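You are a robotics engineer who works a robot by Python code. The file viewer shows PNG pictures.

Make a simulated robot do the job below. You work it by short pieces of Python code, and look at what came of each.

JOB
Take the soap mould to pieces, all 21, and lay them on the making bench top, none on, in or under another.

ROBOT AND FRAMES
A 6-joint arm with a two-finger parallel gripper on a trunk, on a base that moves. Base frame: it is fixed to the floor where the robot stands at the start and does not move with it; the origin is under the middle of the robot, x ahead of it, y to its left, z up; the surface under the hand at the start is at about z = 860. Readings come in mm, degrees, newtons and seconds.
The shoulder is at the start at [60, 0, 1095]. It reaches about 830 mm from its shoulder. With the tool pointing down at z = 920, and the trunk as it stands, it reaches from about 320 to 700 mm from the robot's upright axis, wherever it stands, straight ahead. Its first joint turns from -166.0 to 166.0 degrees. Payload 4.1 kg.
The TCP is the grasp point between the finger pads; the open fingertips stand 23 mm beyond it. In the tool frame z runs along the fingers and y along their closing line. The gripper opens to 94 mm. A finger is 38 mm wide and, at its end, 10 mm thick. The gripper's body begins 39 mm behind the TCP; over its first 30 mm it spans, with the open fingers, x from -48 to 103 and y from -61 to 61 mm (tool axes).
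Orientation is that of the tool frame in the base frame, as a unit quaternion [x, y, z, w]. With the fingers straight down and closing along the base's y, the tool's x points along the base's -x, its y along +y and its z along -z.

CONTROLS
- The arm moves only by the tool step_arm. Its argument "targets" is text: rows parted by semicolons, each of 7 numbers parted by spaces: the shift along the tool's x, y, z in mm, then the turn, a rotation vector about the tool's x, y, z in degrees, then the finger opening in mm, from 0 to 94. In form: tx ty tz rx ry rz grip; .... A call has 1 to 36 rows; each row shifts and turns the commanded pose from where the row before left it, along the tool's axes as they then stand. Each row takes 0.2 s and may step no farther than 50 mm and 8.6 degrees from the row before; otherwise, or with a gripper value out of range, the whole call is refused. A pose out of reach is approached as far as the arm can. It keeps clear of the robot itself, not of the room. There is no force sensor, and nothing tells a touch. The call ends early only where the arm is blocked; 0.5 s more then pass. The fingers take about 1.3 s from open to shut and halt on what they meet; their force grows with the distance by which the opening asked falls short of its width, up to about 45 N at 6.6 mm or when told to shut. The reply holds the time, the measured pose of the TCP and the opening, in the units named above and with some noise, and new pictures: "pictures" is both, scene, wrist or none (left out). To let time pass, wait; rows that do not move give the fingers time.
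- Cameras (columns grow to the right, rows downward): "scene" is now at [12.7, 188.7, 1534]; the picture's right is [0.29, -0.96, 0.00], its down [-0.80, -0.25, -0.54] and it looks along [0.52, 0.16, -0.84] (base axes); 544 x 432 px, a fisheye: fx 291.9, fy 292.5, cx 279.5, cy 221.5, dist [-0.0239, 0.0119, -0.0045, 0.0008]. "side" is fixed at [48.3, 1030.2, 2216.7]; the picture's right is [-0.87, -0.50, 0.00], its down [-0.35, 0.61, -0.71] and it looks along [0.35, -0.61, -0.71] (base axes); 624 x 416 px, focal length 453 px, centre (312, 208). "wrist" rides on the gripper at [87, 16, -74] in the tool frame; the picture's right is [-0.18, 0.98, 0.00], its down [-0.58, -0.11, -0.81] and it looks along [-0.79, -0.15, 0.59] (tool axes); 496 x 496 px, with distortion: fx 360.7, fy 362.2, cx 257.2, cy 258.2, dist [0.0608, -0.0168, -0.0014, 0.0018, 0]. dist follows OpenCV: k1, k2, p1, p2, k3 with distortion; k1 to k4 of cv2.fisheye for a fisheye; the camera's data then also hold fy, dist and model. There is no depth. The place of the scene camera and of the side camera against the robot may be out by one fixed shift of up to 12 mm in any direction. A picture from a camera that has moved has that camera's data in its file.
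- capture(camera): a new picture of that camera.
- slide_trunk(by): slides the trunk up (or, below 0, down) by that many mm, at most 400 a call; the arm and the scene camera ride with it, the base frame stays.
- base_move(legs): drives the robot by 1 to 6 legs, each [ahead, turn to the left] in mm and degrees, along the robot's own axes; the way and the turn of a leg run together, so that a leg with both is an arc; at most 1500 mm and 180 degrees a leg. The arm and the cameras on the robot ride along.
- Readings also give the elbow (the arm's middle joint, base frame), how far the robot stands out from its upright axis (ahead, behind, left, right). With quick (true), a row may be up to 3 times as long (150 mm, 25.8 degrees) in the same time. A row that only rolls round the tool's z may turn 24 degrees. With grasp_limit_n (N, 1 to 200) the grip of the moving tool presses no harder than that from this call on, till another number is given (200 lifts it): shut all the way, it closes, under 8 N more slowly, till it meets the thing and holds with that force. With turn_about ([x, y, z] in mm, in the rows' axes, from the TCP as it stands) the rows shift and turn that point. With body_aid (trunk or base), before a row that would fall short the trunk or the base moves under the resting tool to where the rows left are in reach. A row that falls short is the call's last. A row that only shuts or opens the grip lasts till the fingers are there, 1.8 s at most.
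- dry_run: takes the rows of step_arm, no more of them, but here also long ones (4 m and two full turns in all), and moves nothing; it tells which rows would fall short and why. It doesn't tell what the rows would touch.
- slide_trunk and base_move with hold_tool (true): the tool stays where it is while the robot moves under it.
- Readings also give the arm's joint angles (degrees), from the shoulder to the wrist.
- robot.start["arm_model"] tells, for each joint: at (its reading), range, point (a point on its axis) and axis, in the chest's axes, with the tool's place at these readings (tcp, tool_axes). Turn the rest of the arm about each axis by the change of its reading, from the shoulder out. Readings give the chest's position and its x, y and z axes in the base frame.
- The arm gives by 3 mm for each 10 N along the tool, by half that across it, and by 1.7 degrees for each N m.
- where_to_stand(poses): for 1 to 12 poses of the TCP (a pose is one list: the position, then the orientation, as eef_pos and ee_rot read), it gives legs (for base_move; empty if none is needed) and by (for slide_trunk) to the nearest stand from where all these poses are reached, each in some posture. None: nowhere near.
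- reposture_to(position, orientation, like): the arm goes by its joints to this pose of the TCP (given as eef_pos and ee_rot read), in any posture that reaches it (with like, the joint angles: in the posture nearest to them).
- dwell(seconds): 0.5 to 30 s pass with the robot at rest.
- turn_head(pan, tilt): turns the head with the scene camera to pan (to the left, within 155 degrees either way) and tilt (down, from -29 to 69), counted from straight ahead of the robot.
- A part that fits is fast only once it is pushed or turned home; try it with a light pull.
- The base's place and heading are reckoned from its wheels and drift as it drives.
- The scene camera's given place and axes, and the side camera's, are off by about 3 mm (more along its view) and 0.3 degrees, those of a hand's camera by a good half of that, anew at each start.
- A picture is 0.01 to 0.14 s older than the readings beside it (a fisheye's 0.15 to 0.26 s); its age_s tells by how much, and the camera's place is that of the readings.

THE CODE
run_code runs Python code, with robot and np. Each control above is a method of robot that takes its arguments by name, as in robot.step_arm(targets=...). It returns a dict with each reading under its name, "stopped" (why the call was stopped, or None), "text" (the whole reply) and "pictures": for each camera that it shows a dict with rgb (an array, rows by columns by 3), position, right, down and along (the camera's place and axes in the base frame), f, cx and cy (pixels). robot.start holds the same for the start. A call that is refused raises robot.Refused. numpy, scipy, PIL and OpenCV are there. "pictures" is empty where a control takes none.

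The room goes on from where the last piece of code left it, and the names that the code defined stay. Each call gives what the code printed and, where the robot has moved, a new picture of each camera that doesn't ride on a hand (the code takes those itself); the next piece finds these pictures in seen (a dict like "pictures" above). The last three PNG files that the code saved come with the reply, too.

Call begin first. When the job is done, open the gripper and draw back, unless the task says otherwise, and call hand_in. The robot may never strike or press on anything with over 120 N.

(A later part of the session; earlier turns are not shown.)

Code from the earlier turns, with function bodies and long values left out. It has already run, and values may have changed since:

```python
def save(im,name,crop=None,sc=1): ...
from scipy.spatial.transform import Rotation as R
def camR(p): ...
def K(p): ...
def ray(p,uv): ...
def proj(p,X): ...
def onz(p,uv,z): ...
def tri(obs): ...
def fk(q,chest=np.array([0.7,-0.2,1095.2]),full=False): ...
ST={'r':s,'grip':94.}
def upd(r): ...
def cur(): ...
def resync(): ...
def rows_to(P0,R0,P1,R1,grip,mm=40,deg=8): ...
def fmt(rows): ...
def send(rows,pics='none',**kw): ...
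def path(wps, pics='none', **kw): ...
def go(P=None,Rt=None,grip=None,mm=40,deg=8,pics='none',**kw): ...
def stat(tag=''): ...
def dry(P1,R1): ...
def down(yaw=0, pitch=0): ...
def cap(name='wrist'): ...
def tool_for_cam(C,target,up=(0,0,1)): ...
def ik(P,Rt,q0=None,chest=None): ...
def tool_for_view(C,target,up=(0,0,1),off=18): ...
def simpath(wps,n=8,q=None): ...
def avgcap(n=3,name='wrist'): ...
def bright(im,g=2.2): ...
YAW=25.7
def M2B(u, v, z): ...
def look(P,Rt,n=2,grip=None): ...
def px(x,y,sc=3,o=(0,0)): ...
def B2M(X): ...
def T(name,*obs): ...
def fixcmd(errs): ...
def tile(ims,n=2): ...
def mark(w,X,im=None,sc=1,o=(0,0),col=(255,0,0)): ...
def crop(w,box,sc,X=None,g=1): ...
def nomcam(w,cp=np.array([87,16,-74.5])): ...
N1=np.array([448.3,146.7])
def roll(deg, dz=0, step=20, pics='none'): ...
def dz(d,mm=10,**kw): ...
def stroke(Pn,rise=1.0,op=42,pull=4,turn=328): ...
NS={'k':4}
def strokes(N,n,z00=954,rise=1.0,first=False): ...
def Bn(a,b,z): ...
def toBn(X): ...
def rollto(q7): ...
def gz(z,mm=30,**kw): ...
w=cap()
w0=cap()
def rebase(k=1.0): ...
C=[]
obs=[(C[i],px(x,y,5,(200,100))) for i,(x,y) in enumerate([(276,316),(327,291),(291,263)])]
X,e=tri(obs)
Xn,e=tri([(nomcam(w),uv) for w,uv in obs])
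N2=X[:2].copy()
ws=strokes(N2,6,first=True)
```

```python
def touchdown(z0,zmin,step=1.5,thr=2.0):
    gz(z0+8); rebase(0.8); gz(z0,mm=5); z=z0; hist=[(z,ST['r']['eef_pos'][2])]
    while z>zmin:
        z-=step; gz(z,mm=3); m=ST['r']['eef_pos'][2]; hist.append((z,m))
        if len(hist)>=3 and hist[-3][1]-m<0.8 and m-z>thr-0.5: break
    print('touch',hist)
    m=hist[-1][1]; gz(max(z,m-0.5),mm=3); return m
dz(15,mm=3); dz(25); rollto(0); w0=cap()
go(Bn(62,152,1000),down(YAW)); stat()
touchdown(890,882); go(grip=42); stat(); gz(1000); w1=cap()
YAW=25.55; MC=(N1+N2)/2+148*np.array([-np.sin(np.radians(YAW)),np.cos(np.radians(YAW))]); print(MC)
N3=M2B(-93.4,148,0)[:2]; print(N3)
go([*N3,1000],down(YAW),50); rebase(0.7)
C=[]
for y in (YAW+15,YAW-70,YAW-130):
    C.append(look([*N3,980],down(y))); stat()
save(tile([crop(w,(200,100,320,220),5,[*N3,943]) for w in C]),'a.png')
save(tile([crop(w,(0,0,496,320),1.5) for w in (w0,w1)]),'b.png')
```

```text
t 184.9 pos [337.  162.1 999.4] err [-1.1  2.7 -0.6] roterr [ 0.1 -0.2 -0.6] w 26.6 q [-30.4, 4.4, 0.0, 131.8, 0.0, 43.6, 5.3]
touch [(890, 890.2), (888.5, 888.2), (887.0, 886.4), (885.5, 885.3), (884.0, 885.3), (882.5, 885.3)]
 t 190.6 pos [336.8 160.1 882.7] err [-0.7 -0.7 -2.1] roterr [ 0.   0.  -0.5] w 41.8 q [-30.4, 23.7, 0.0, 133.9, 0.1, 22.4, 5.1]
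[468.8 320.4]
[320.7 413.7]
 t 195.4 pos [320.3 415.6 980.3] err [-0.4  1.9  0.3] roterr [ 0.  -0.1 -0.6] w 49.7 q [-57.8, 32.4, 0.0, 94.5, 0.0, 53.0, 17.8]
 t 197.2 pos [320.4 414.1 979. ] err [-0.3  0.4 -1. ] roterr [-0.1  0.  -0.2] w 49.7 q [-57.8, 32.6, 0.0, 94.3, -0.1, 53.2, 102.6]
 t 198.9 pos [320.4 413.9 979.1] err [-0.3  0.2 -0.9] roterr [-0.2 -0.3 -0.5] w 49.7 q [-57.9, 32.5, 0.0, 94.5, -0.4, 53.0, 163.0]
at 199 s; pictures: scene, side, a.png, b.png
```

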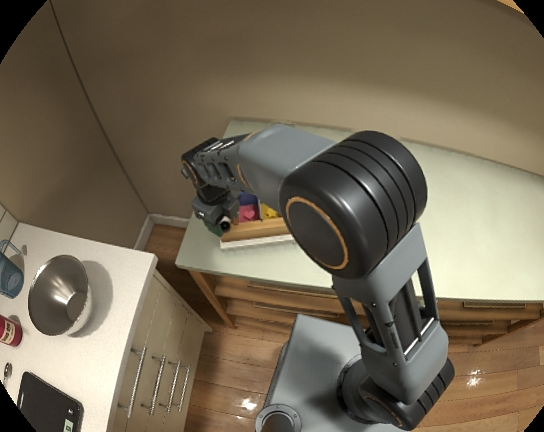

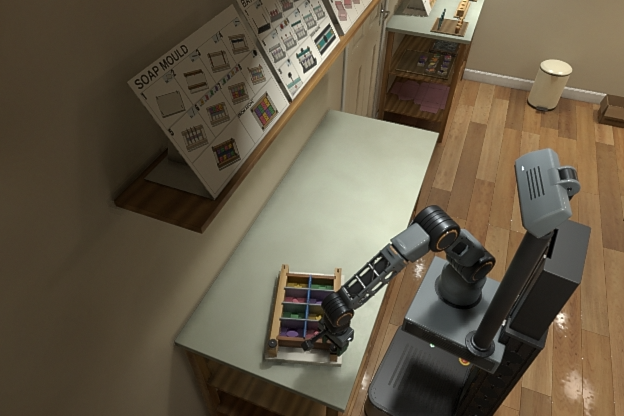

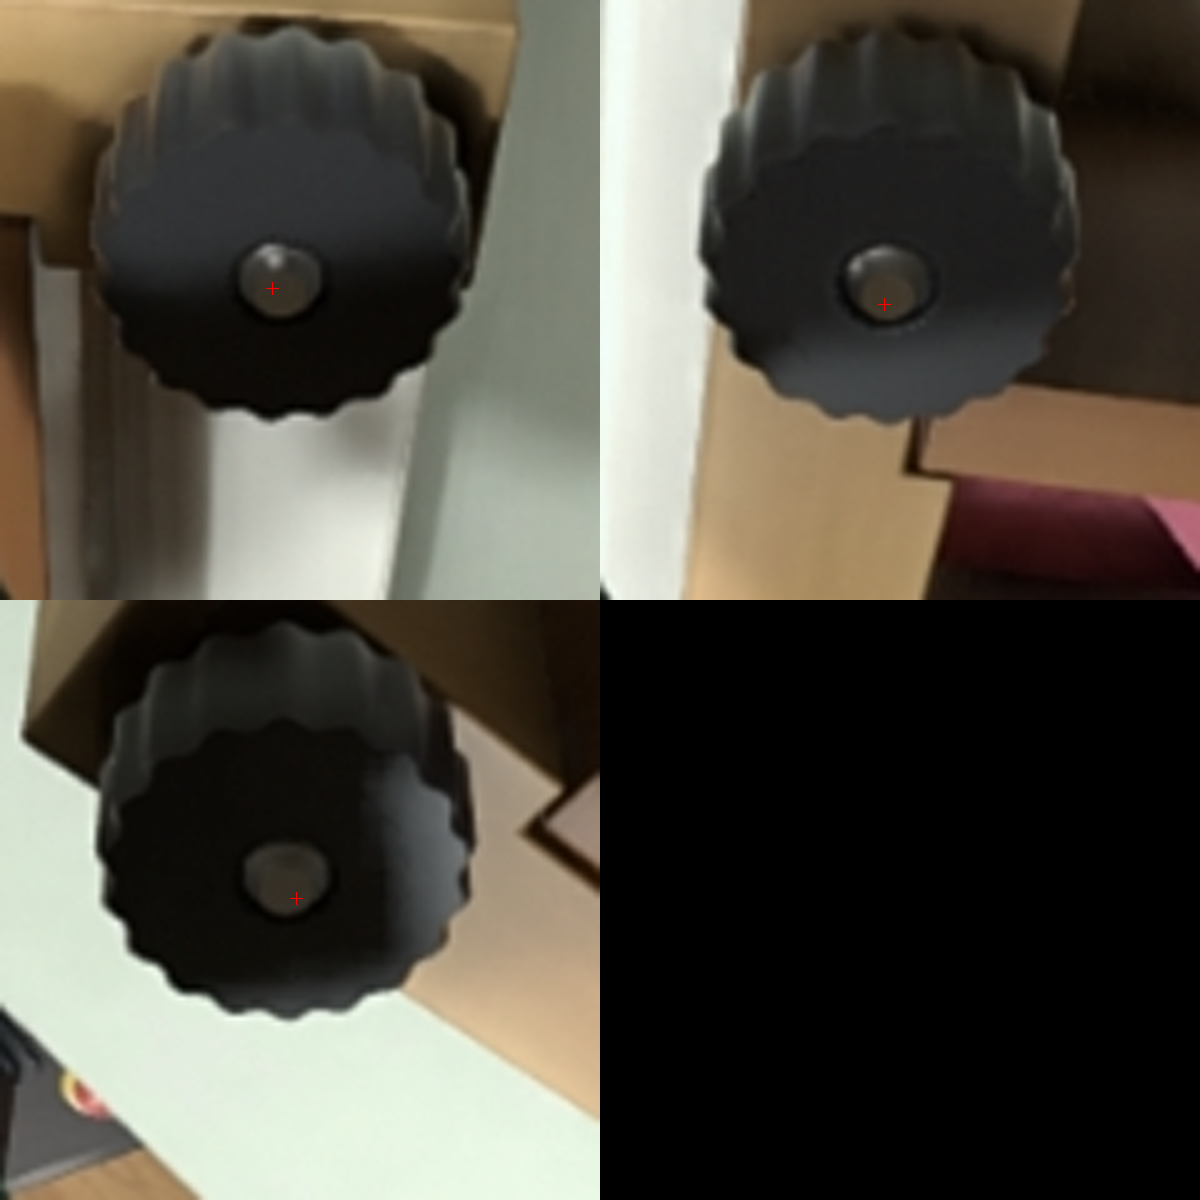

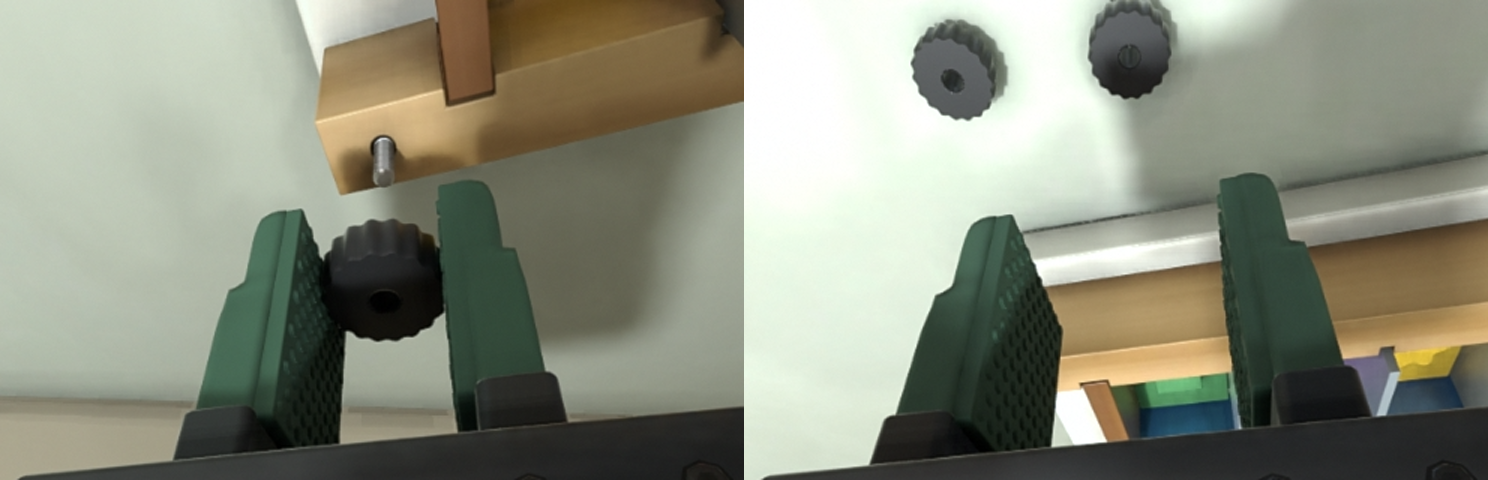

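```python
obs=[(C[i],px(x,y,5,(200,100))) for i,(x,y) in enumerate([(280,292),(288,295),(286,291)])]
X,e=tri(obs); print(X,e); Xn,e=tri([(nomcam(w),uv) for w,uv in obs]); print(Xn,e)
N3=X[:2].copy()
go([*N3,975]); go([*N3,954],None,42,mm=8); stat()
NS['k']=0
ws=strokes(N3,6,first=True)
```

```text
[320.5 414.5 943. ] [[0.6, -0.3], [-0.1, 0.2], [0.5, 0.1]]
[320.9 413.4 942.9] [[0.7, -0.1], [-0.2, -0.2], [0.8, 0.3]]
 t 200.4 pos [319.5 415.3 953.8] err [-1.   0.8 -0.2] roterr [ 0.4 -0.1 -0.3] w 42.4 q [-58.0, 34.9, 0.0, 95.5, 0.0, 49.3, 162.8]
w 26.8 e [-0.5  0.4 -0.1] z 954.4 954.7 955.6 want 954.0 xy [322.1, 413.9] t 207.8
w 27.0 e [0.6 0.1 1. ] z 955.6 957.0 957.0 want 955.0 xy [320.7, 415.3] t 219.5
w 27.1 e [-0.  -0.7  0.3] z 956.0 957.8 957.9 want 956.0 xy [320.5, 415.0] t 230.3
w 27.2 e [0.2 0.1 2.2] z 956.1 957.5 957.5 want 957.0 xy [322.0, 414.2] t 241.9
w 27.1 e [ 0.1  0.3 -0.8] z 958.1 960.1 963.5 want 958.0 xy [320.1, 415.9] t 253.1
FREE? 3.3999999999999773
strokes 5
at 253 s; pictures: scene, side, a.png
```

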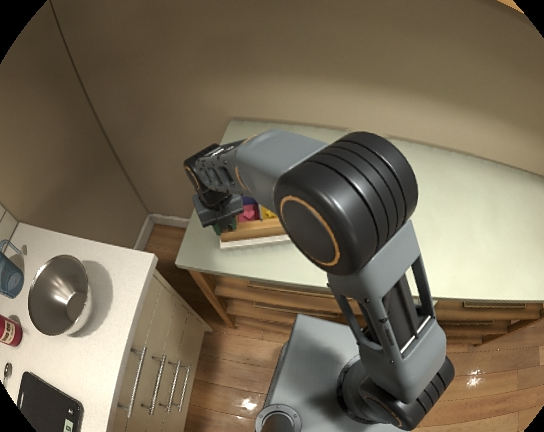

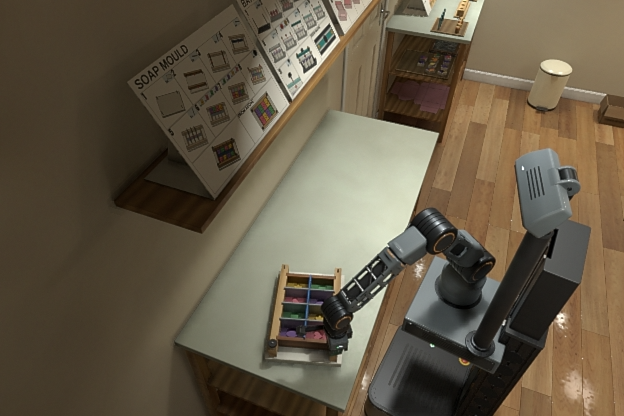

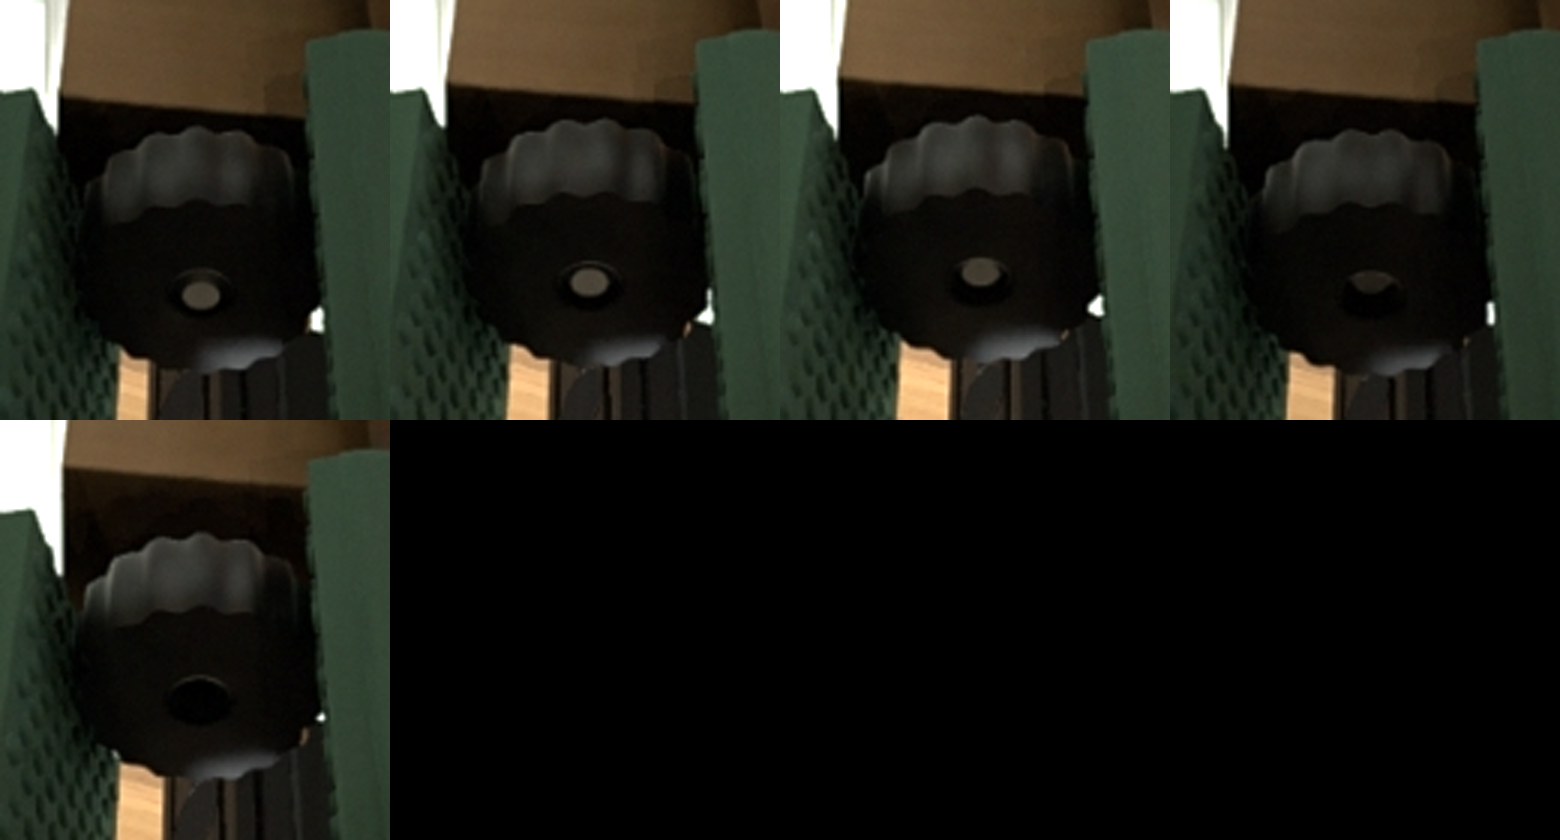

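```python
dz(15,mm=3); dz(25); rollto(30); w0=cap()
go(Bn(58,208,1000),down(YAW)); stat()
touchdown(889,882); gz(885); go(grip=42); stat(); gz(1000); w1=cap()
N4=N2+N3-N1; print(N4)
Y4=np.degrees(np.arctan2(N4[1],N4[0]-60)); print(Y4)
def pose4(phi,zc,N=None,tilt=13):
    N=N4 if N is None else N
    Rt=down(Y4+phi,-tilt); return np.array([*N,zc])-Rt.apply([0,0,20.5]),Rt
for phi in (-65,-60,0,60,65):
    for zc in (935,965): print(phi,zc,ik(*pose4(phi,zc),[-49,60,0,40,0,60,0]))
save(tile([crop(w,(0,0,496,320),1.5) for w in (w0,w1)]),'b.png')
```

```text
t 259.5 pos [324.6 212.7 999.8] err [-1.4 -1.5 -0.2] roterr [ 0.1  0.1 -1. ] w 27.1 q [-38.6, 7.3, 0.0, 128.0, 0.4, 44.6, 13.7]
touch [(889, 889.9), (887.5, 888.3), (886.0, 886.0), (884.5, 886.1), (883.0, 884.2), (881.5, 884.0)]
 t 266.0 pos [323.6 214.7 885.2] err [0.1 1.4 0.2] roterr [ 0.3 -0.3 -1. ] w 41.8 q [-39.2, 25.2, 0.0, 130.2, 0.0, 24.3, 14.5]
[489.2 494.9]
49.064609521854074
-65 935 (array([-52.7,  67.2,   0. ,  36.8, -12.8,  71.6,  72.2]), np.float64(4.972487980076145e-13))
-65 965 (array([-52.7,  65.7,   0. ,  34.5, -12.5,  75.3,  71.3]), np.float64(3.0718169338582806e-13))
-60 935 (array([-52.5,  65.7,   0. ,  39.6, -12.4,  69.2,  67.3]), np.float64(4.0916281598134334e-13))
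-60 965 (array([-52.5,  64.1,   0. ,  37.6, -12.2,  72.8,  66.5]), np.float64(5.766485115623182e-12))
0 935 (array([-49. ,  58.3,   0. ,  53.7,   0. ,  55. ,  -0. ]), np.float64(1.9857319760467504e-13))
0 965 (array([-49. ,  56.2,   0. ,  52.3,   0. ,  58.5,  -0. ]), np.float64(1.2264785434176561e-11))
60 935 (array([-45.6,  65.7,   0. ,  39.6,  12.4,  69.2, -67.4]), np.float64(2.2727672710043366e-13))
60 965 (array([-45.6,  64.1,   0. ,  37.5,  12.2,  72.8, -66.6]), np.float64(5.39374963927272e-12))
65 935 (array([-45.4,  67.2,   0. ,  36.8,  12.8,  71.6, -72.2]), np.float64(4.921341278727723e-13))
65 965 (array([-45.4,  65.8,   0. ,  34.5,  12.5,  75.3, -71.4]), np.float64(3.2614329758949396e-13))
at 267 s; pictures: scene, side, b.png
```

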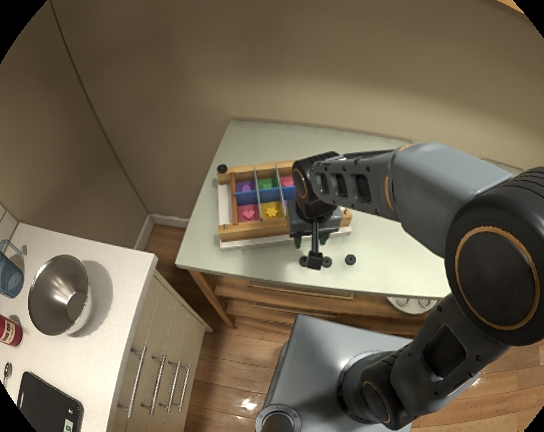

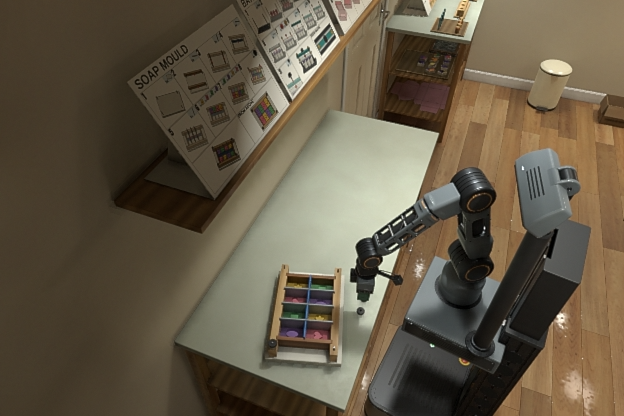

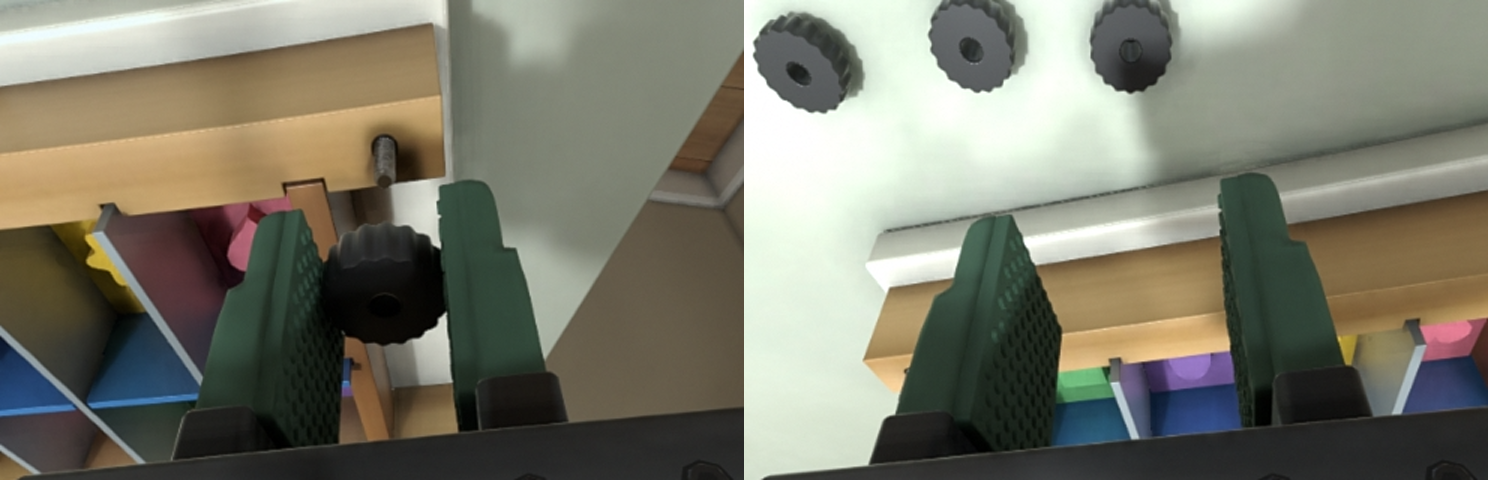

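```python
def rebase(k=1.0,kr=0.6):
    upd(robot.dwell(seconds=0.5)); P,Rt=cur(); Pc,Rc=ST['cmd']
    ST['cmd']=(Pc+k*(P-Pc),R.from_rotvec(kr*(Rt*Rc.inv()).as_rotvec())*Rc)
rebase(0.6,0.9)
go(*pose4(0,980),50); rebase(0.6)
C=[]
for phi in (60,0,-60):
    C.append(look(*pose4(phi,962))); stat()
save(tile([crop(w,(200,100,320,220),5,[*N4,943]) for w in C]),'a.png')
```

```text
t 273.1 pos [490.1 490.3 982.4] err [-0.6 -0.2  0.4] roterr [-0.2 -0.2  0.1] w 50.0 q [-45.7, 64.5, 0.0, 37.5, 11.9, 72.6, -66.6]
 t 275.6 pos [484.9 490.8 982.1] err [-1.3 -0.6  0.1] roterr [-0.1 -0.1  0. ] w 50.0 q [-49.1, 56.2, 0.0, 52.9, -0.2, 57.9, 0.2]
 t 278.0 pos [483.9 495.5 981.9] err [-0.8 -0.3 -0.1] roterr [-0.3  0.1  0.2] w 50.0 q [-52.5, 64.3, 0.0, 37.8, -12.2, 72.5, 66.4]
at 278 s; pictures: scene, side, a.png
```

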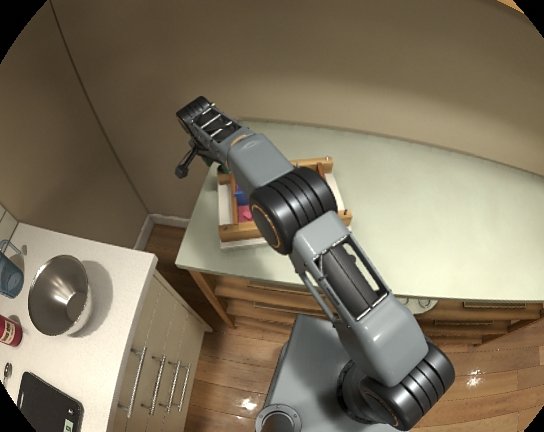

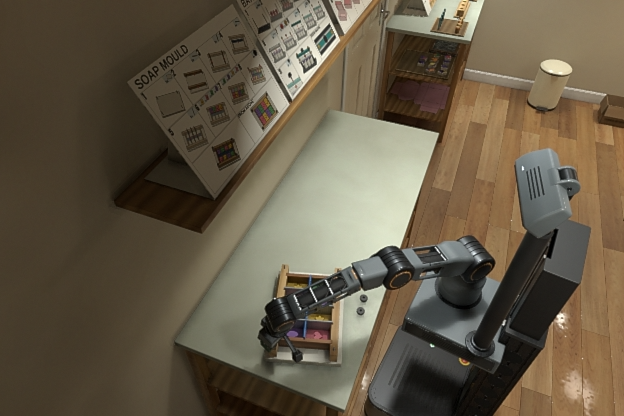

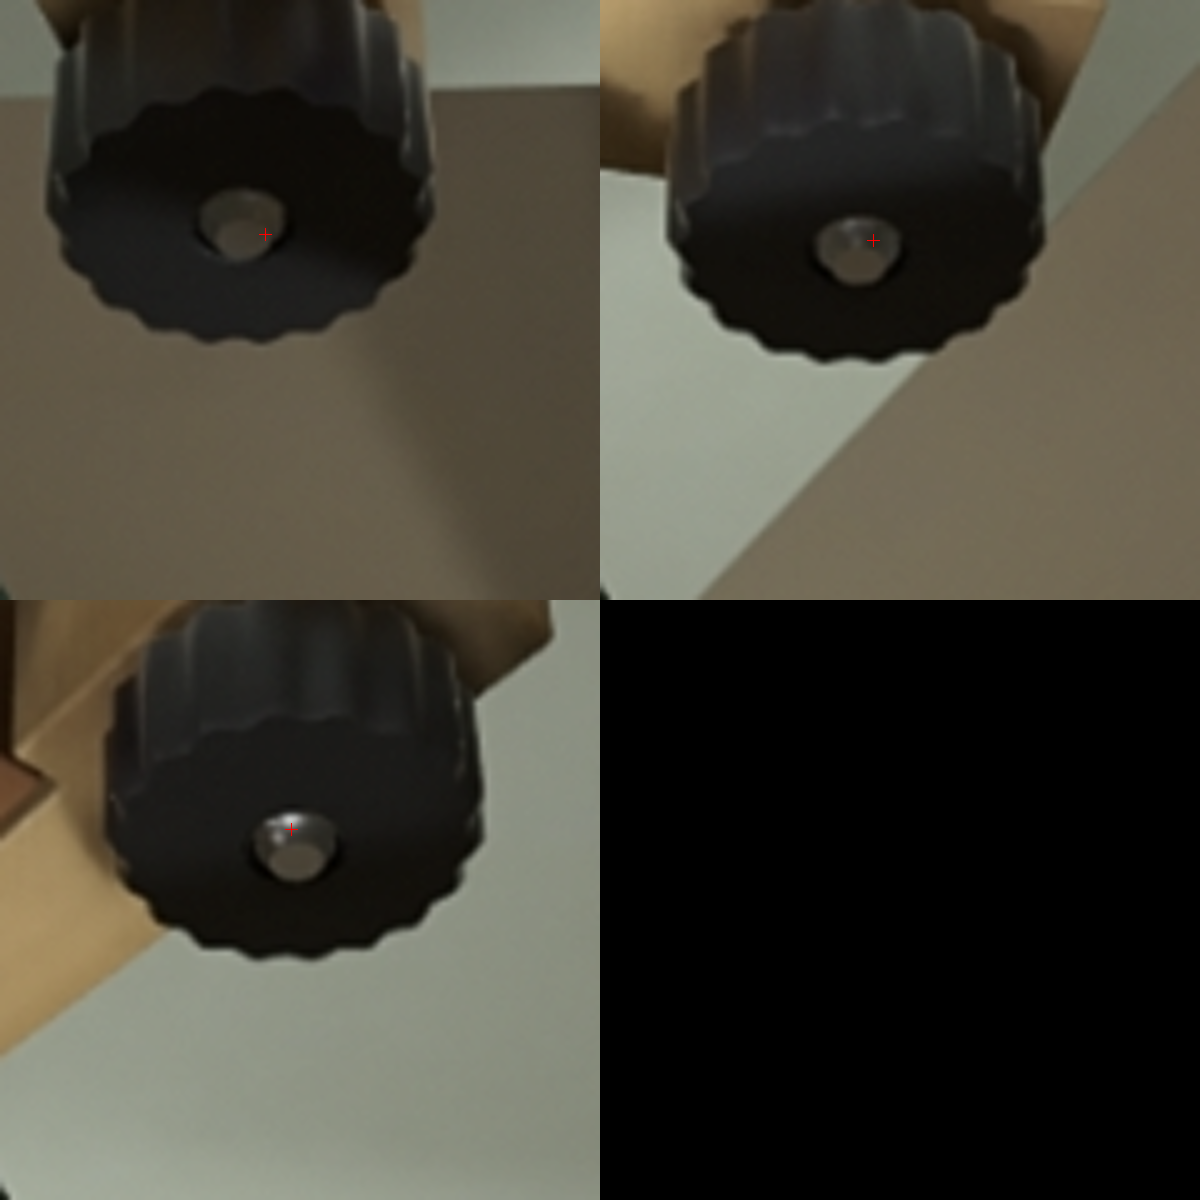

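```python
obs=[(C[i],px(x,y,5,(200,100))) for i,(x,y) in enumerate([(242,238),(258,264),(296,261)])]
X,e=tri(obs); print(X,e); Xn,e=tri([(nomcam(w),uv) for w,uv in obs]); print(Xn,e)
N4=X[:2].copy()
fixcmd([[-0.9,-0.4,0]])
def arc(ph0,ph1,z0,z1,n=None):
    n=n or int(np.ceil(abs(ph1-ph0)/8.2))
    return path([(*pose4(ph0+(ph1-ph0)*t,z0+(z1-z0)*t),None,40,8.5) for t in np.linspace(0,1,n+1)[1:]])
go(*pose4(-65,955),42); go(*pose4(-65,935),mm=6); stat(); ws=[cap()]
go(grip=0); stat(); ws.append(cap())
arc(-65,0,935,935.2); stat(); ws.append(cap())
arc(0,65,935.2,935.4); stat(); ws.append(cap())
save(tile([crop(w,(110,60,410,260),2.5,g=1.3) for w in ws]),'a.png')
```

```text
[491.  494.5 944.2] [[-0.0, 0.6], [-0.5, 0.0], [-0.1, -0.6]]
[491.9 495.2 944.1] [[-0.4, 0.5], [0.1, -0.5], [-0.3, 0.0]]
 t 280.0 pos [486.1 495.3 956.2] err [-0.5 -0.5  1.2] roterr [-0.2  0.   0.3] w 41.8 q [-52.5, 68.1, 0.0, 35.1, -12.6, 72.6, 71.5]
 t 281.2 pos [485.9 495.6 956.4] err [-0.7 -0.2  1.4] roterr [-0.   0.1  0.2] w 26.8 q [-52.5, 67.9, 0.0, 35.5, -12.5, 72.3, 71.6]
 t 283.2 pos [487.4 491.1 956.4] err [-0.6  0.1  1.2] roterr [-0.3  0.2  0.4] w 27.2 q [-48.9, 58.5, 0.0, 52.8, 0.1, 56.0, -0.6]
 t 285.1 pos [493.  489.2 957.1] err [ 0.1 -1.1  1.7] roterr [-0.2 -0.   0.4] w 26.9 q [-45.2, 68.3, 0.0, 34.3, 12.6, 73.3, -72.5]
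at 285 s; pictures: scene, side, a.png
```

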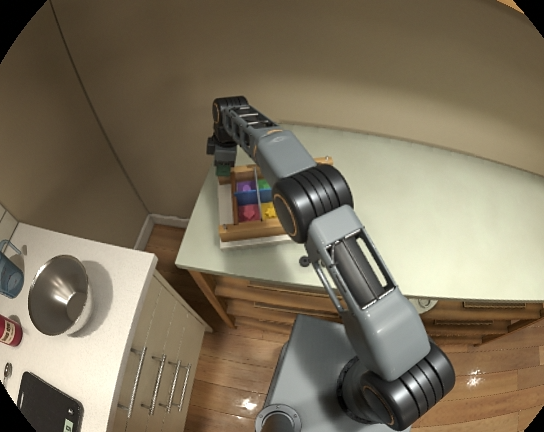

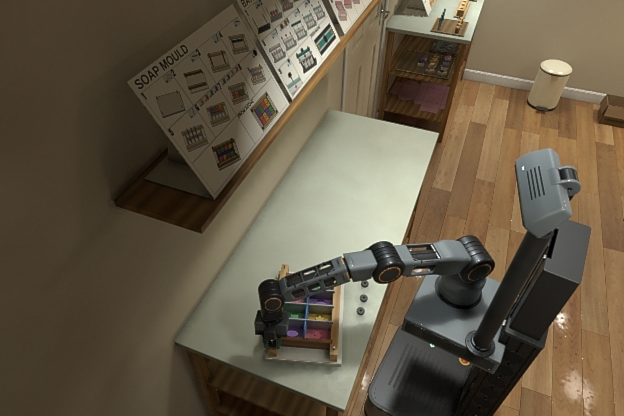

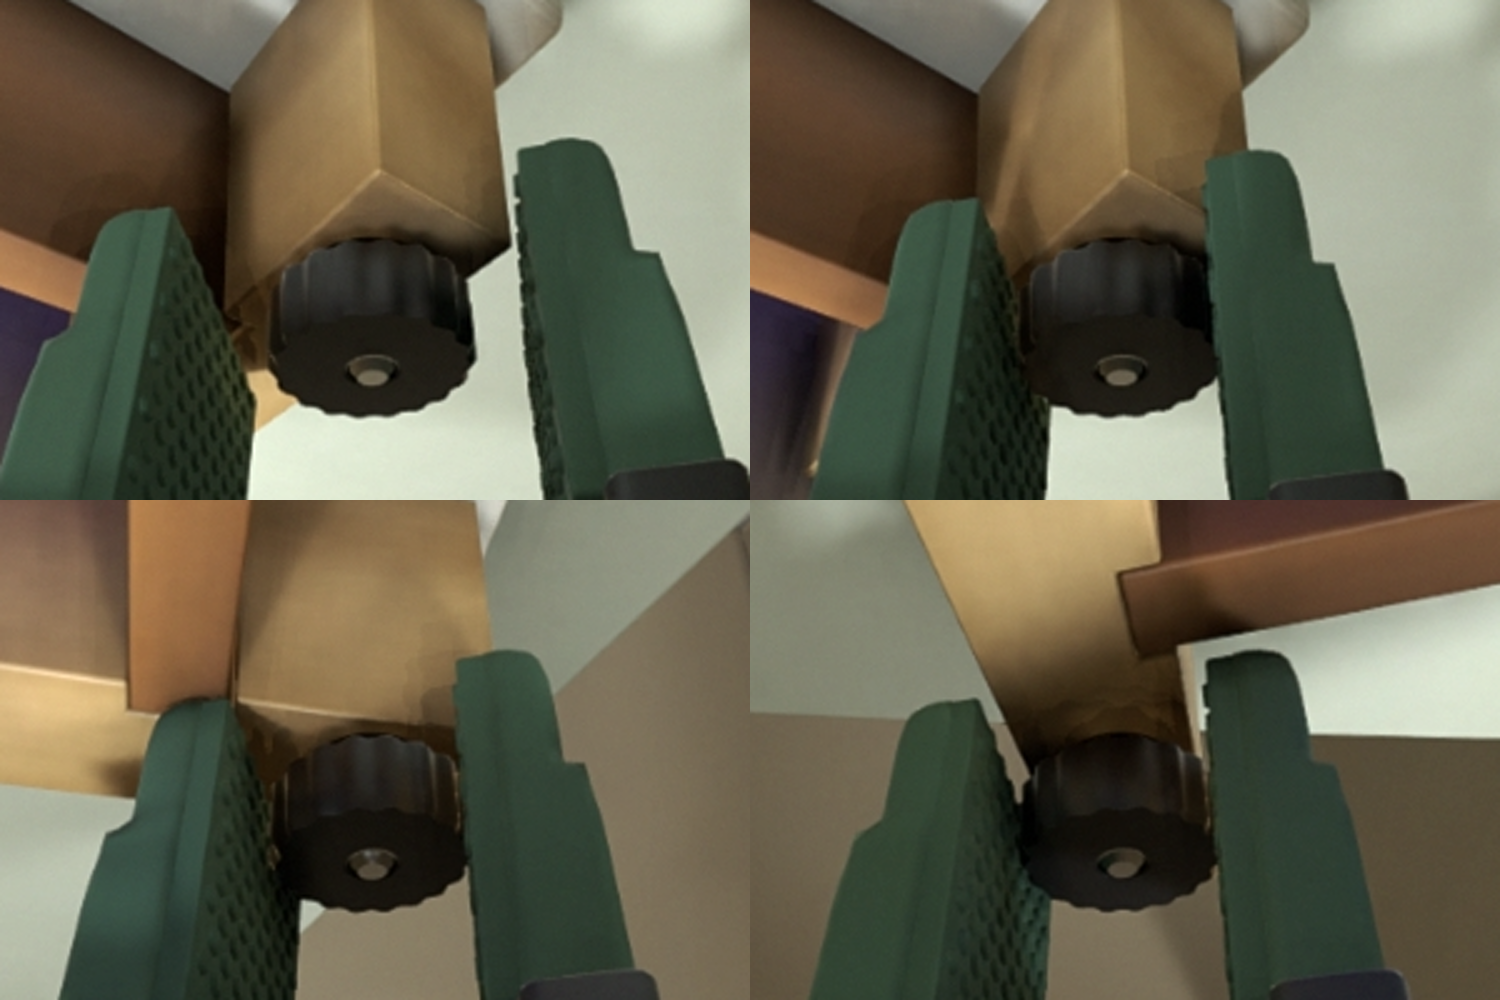

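```python
NS['k']=1
def stroke4(test):
    k=NS['k']; z=935+0.38*k
    go(grip=42); arc(65,-65,z,z)
    e=cur()[0]-ST['cmd'][0]-[0,0,1.2]; fixcmd([0.4*e]); go(*pose4(-65,z))
    go(grip=0); wd=ST['r']['width']; arc(-65,65,z,z+0.38); NS['k']+=1
    z1=ST['r']['eef_pos'][2]; d=0
    if test:
        dz(4); upd(robot.dwell(seconds=0.5)); d=ST['r']['eef_pos'][2]-z1
    w=cap()
    print(NS['k'],'w',wd,'e',e,'z',z1,'d',round(d,1),'t',ST['r']['time'])
    if test and d<2.2: dz(-4)
    return w,d
ws=[]
for i in range(6):
    w,d=stroke4(False); ws.append(w)
save(tile([crop(w,(190,110,320,250),3,g=1.5) for w in ws],4),'a.png')
```

```text
2 w 26.7 e [-0.1  0.5 -2.2] z 958.2 d 0 t 294.9
3 w 27.6 e [ 0.8 -0.2 -0.6] z 958.2 d 0 t 304.7
4 w 27.3 e [-0.9  1.8 -1.4] z 957.8 d 0 t 314.5
5 w 27.0 e [ 1.3  0.2 -0.2] z 959.4 d 0 t 325.6
6 w 26.7 e [ 0.6 -0.6 -0.1] z 957.8 d 0 t 335.9
7 w 27.4 e [-0.1  1.4 -0.5] z 959.0 d 0 t 346.3
at 346 s; pictures: scene, side, a.png
```

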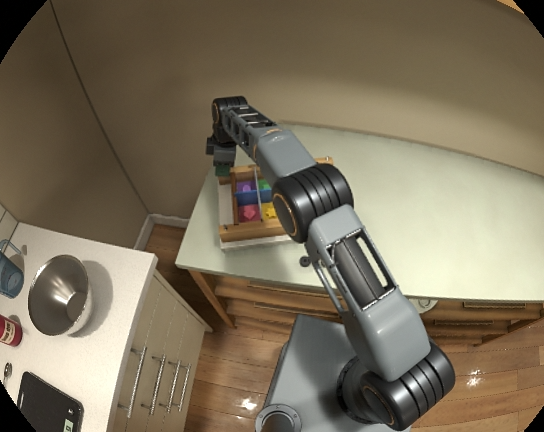

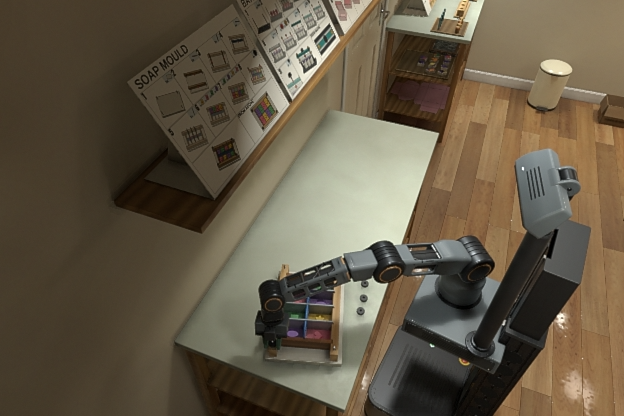

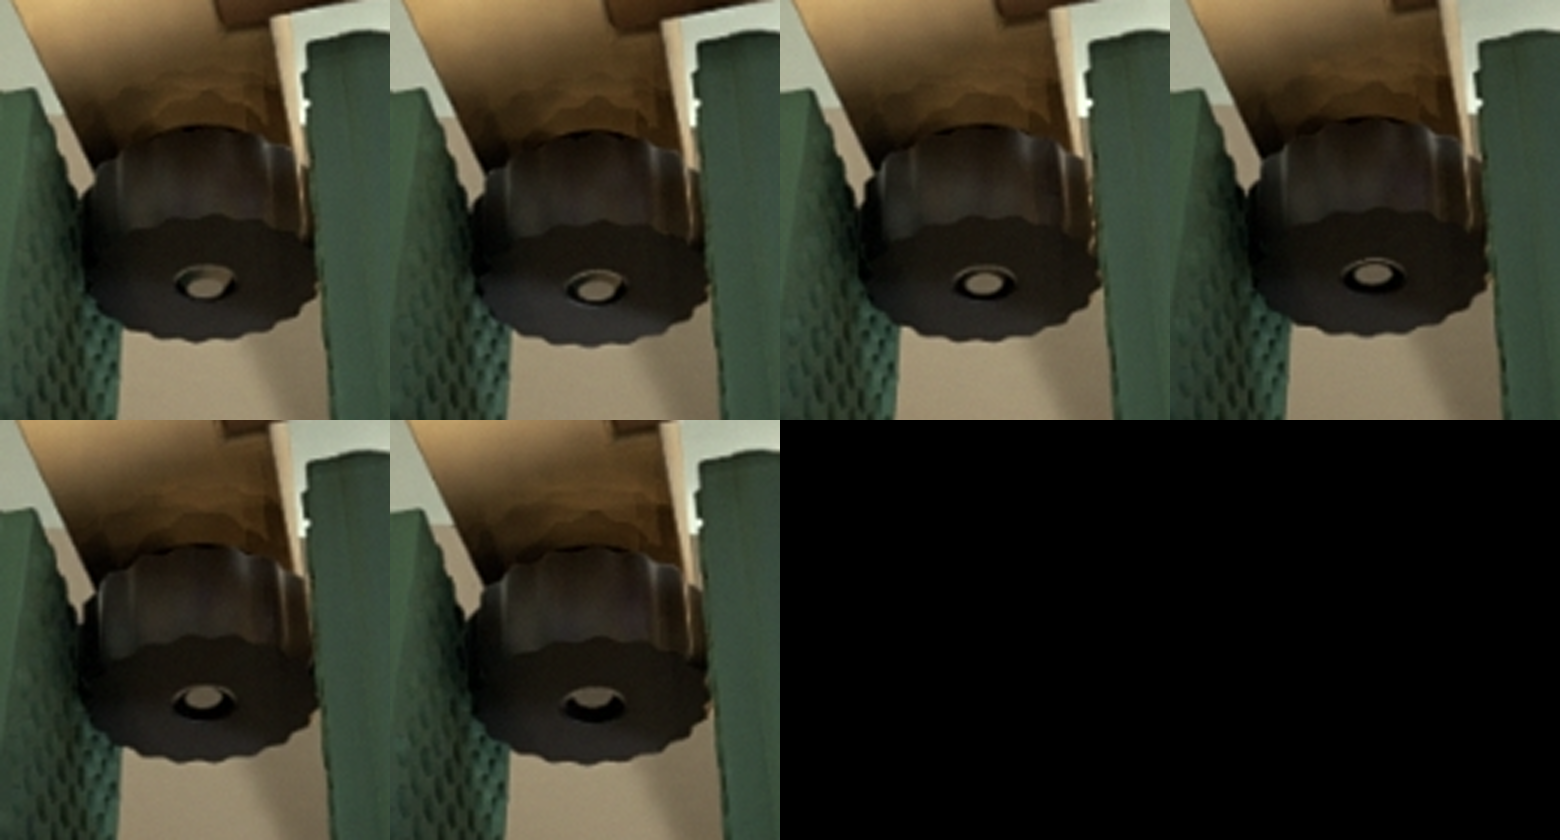

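```python
ws=[]
for i in range(7):
    w,d=stroke4(NS['k']>=10); ws.append(w)
    if d>=2.2: break
save(tile([crop(w,(190,110,320,250),3,g=1.5) for w in ws],4),'a.png')
```

```text
8 w 27.1 e [-0.7 -1.5 -0.1] z 959.5 d 0 t 355.8
9 w 26.8 e [ 0.8 -1.   0.8] z 959.9 d 0 t 365.8
10 w 27.3 e [0.  0.5 0. ] z 960.4 d 0 t 375.3
11 w 27.1 e [-0.7 -0.7 -0.2] z 959.8 d 0.0 t 385.7
12 w 26.6 e [0.1 0.4 0. ] z 959.8 d 5.2 t 396.7
at 397 s; pictures: scene, side, a.png
```

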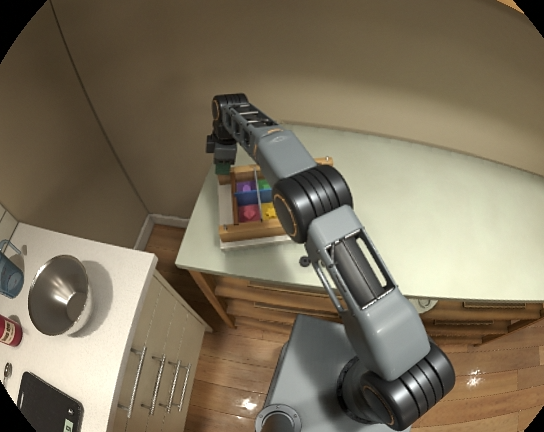

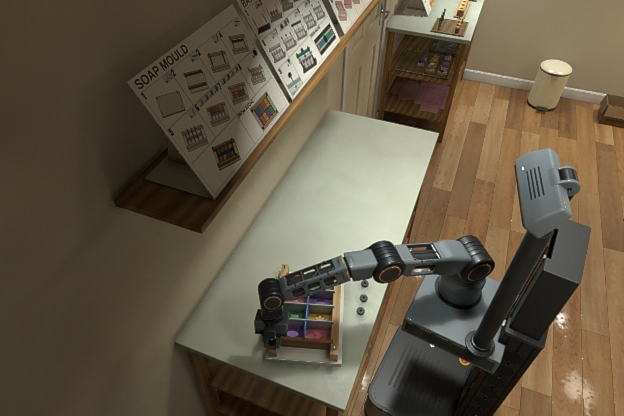

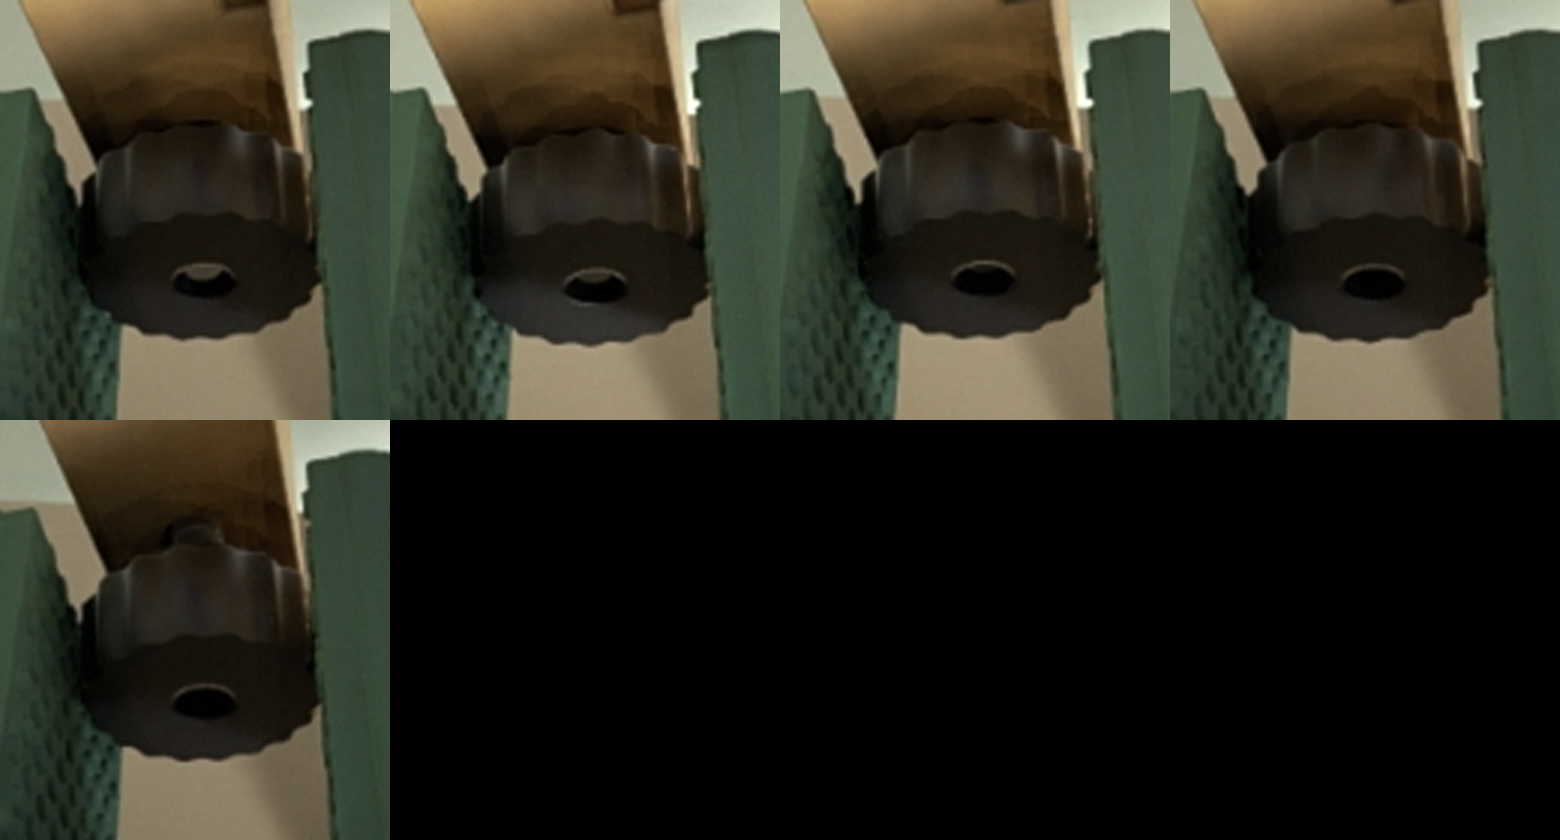

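```python
dz(16,mm=3); stat(); w0=cap()
zc=ST['cmd'][0][2]-20
arc(65,0,zc,zc+25); 
go(Bn(52,262,1005),down(38,-13)); stat()
touchdown(892,884); go(grip=42); stat(); gz(1010); w1=cap()
save(tile([crop(w,(0,0,496,320),1.5) for w in (w0,w1)]),'b.png')
rebase(0.6)
w=look(M2B(-70,0,1090),down(YAW,20),3,grip=94); V0=w; stat()
pts=[M2B(u,v,943) for u in (-93.4,93.4) for v in (-148,148)]+[M2B(u,v,942) for u in (-85,0,85) for v in (-58,0,58)]
save(crop(w,(0,0,496,320),3,pts),'a.png')
```

```text
t 398.2 pos [493.7 489.5 981.6] err [ 0.8 -0.8  2.1] roterr [0.1 0.2 0.3] w 26.6 q [-45.2, 67.2, 0.0, 32.4, 12.7, 76.2, -71.6]
 t 403.0 pos [ 311.5  266.5 1005.2] err [-0.7 -0.3  0.2] roterr [-0.  -0.1 -0. ] w 26.6 q [-47.8, 5.5, 0.0, 130.3, -4.6, 31.4, 13.3]
touch [(892, 892.4), (890.5, 890.9), (889.0, 890.6), (887.5, 888.4), (886.0, 888.2), (884.5, 886.5), (883.0, 886.5)]
 t 410.4 pos [313.  265.7 887.4] err [-1.4  0.3  1.4] roterr [-0.1 -0.1  0.1] w 42.0 q [-47.4, 24.5, 0.0, 132.4, -12.8, 10.5, 21.6]
 t 414.3 pos [ 406.6  292.4 1090.6] err [0.9 2.2 0.6] roterr [-0.   0.2 -0.1] w 93.9 q [-38.4, 29.1, 0.0, 81.7, 4.5, 88.9, 12.1]
at 414 s; pictures: scene, side, b.png, a.png
```

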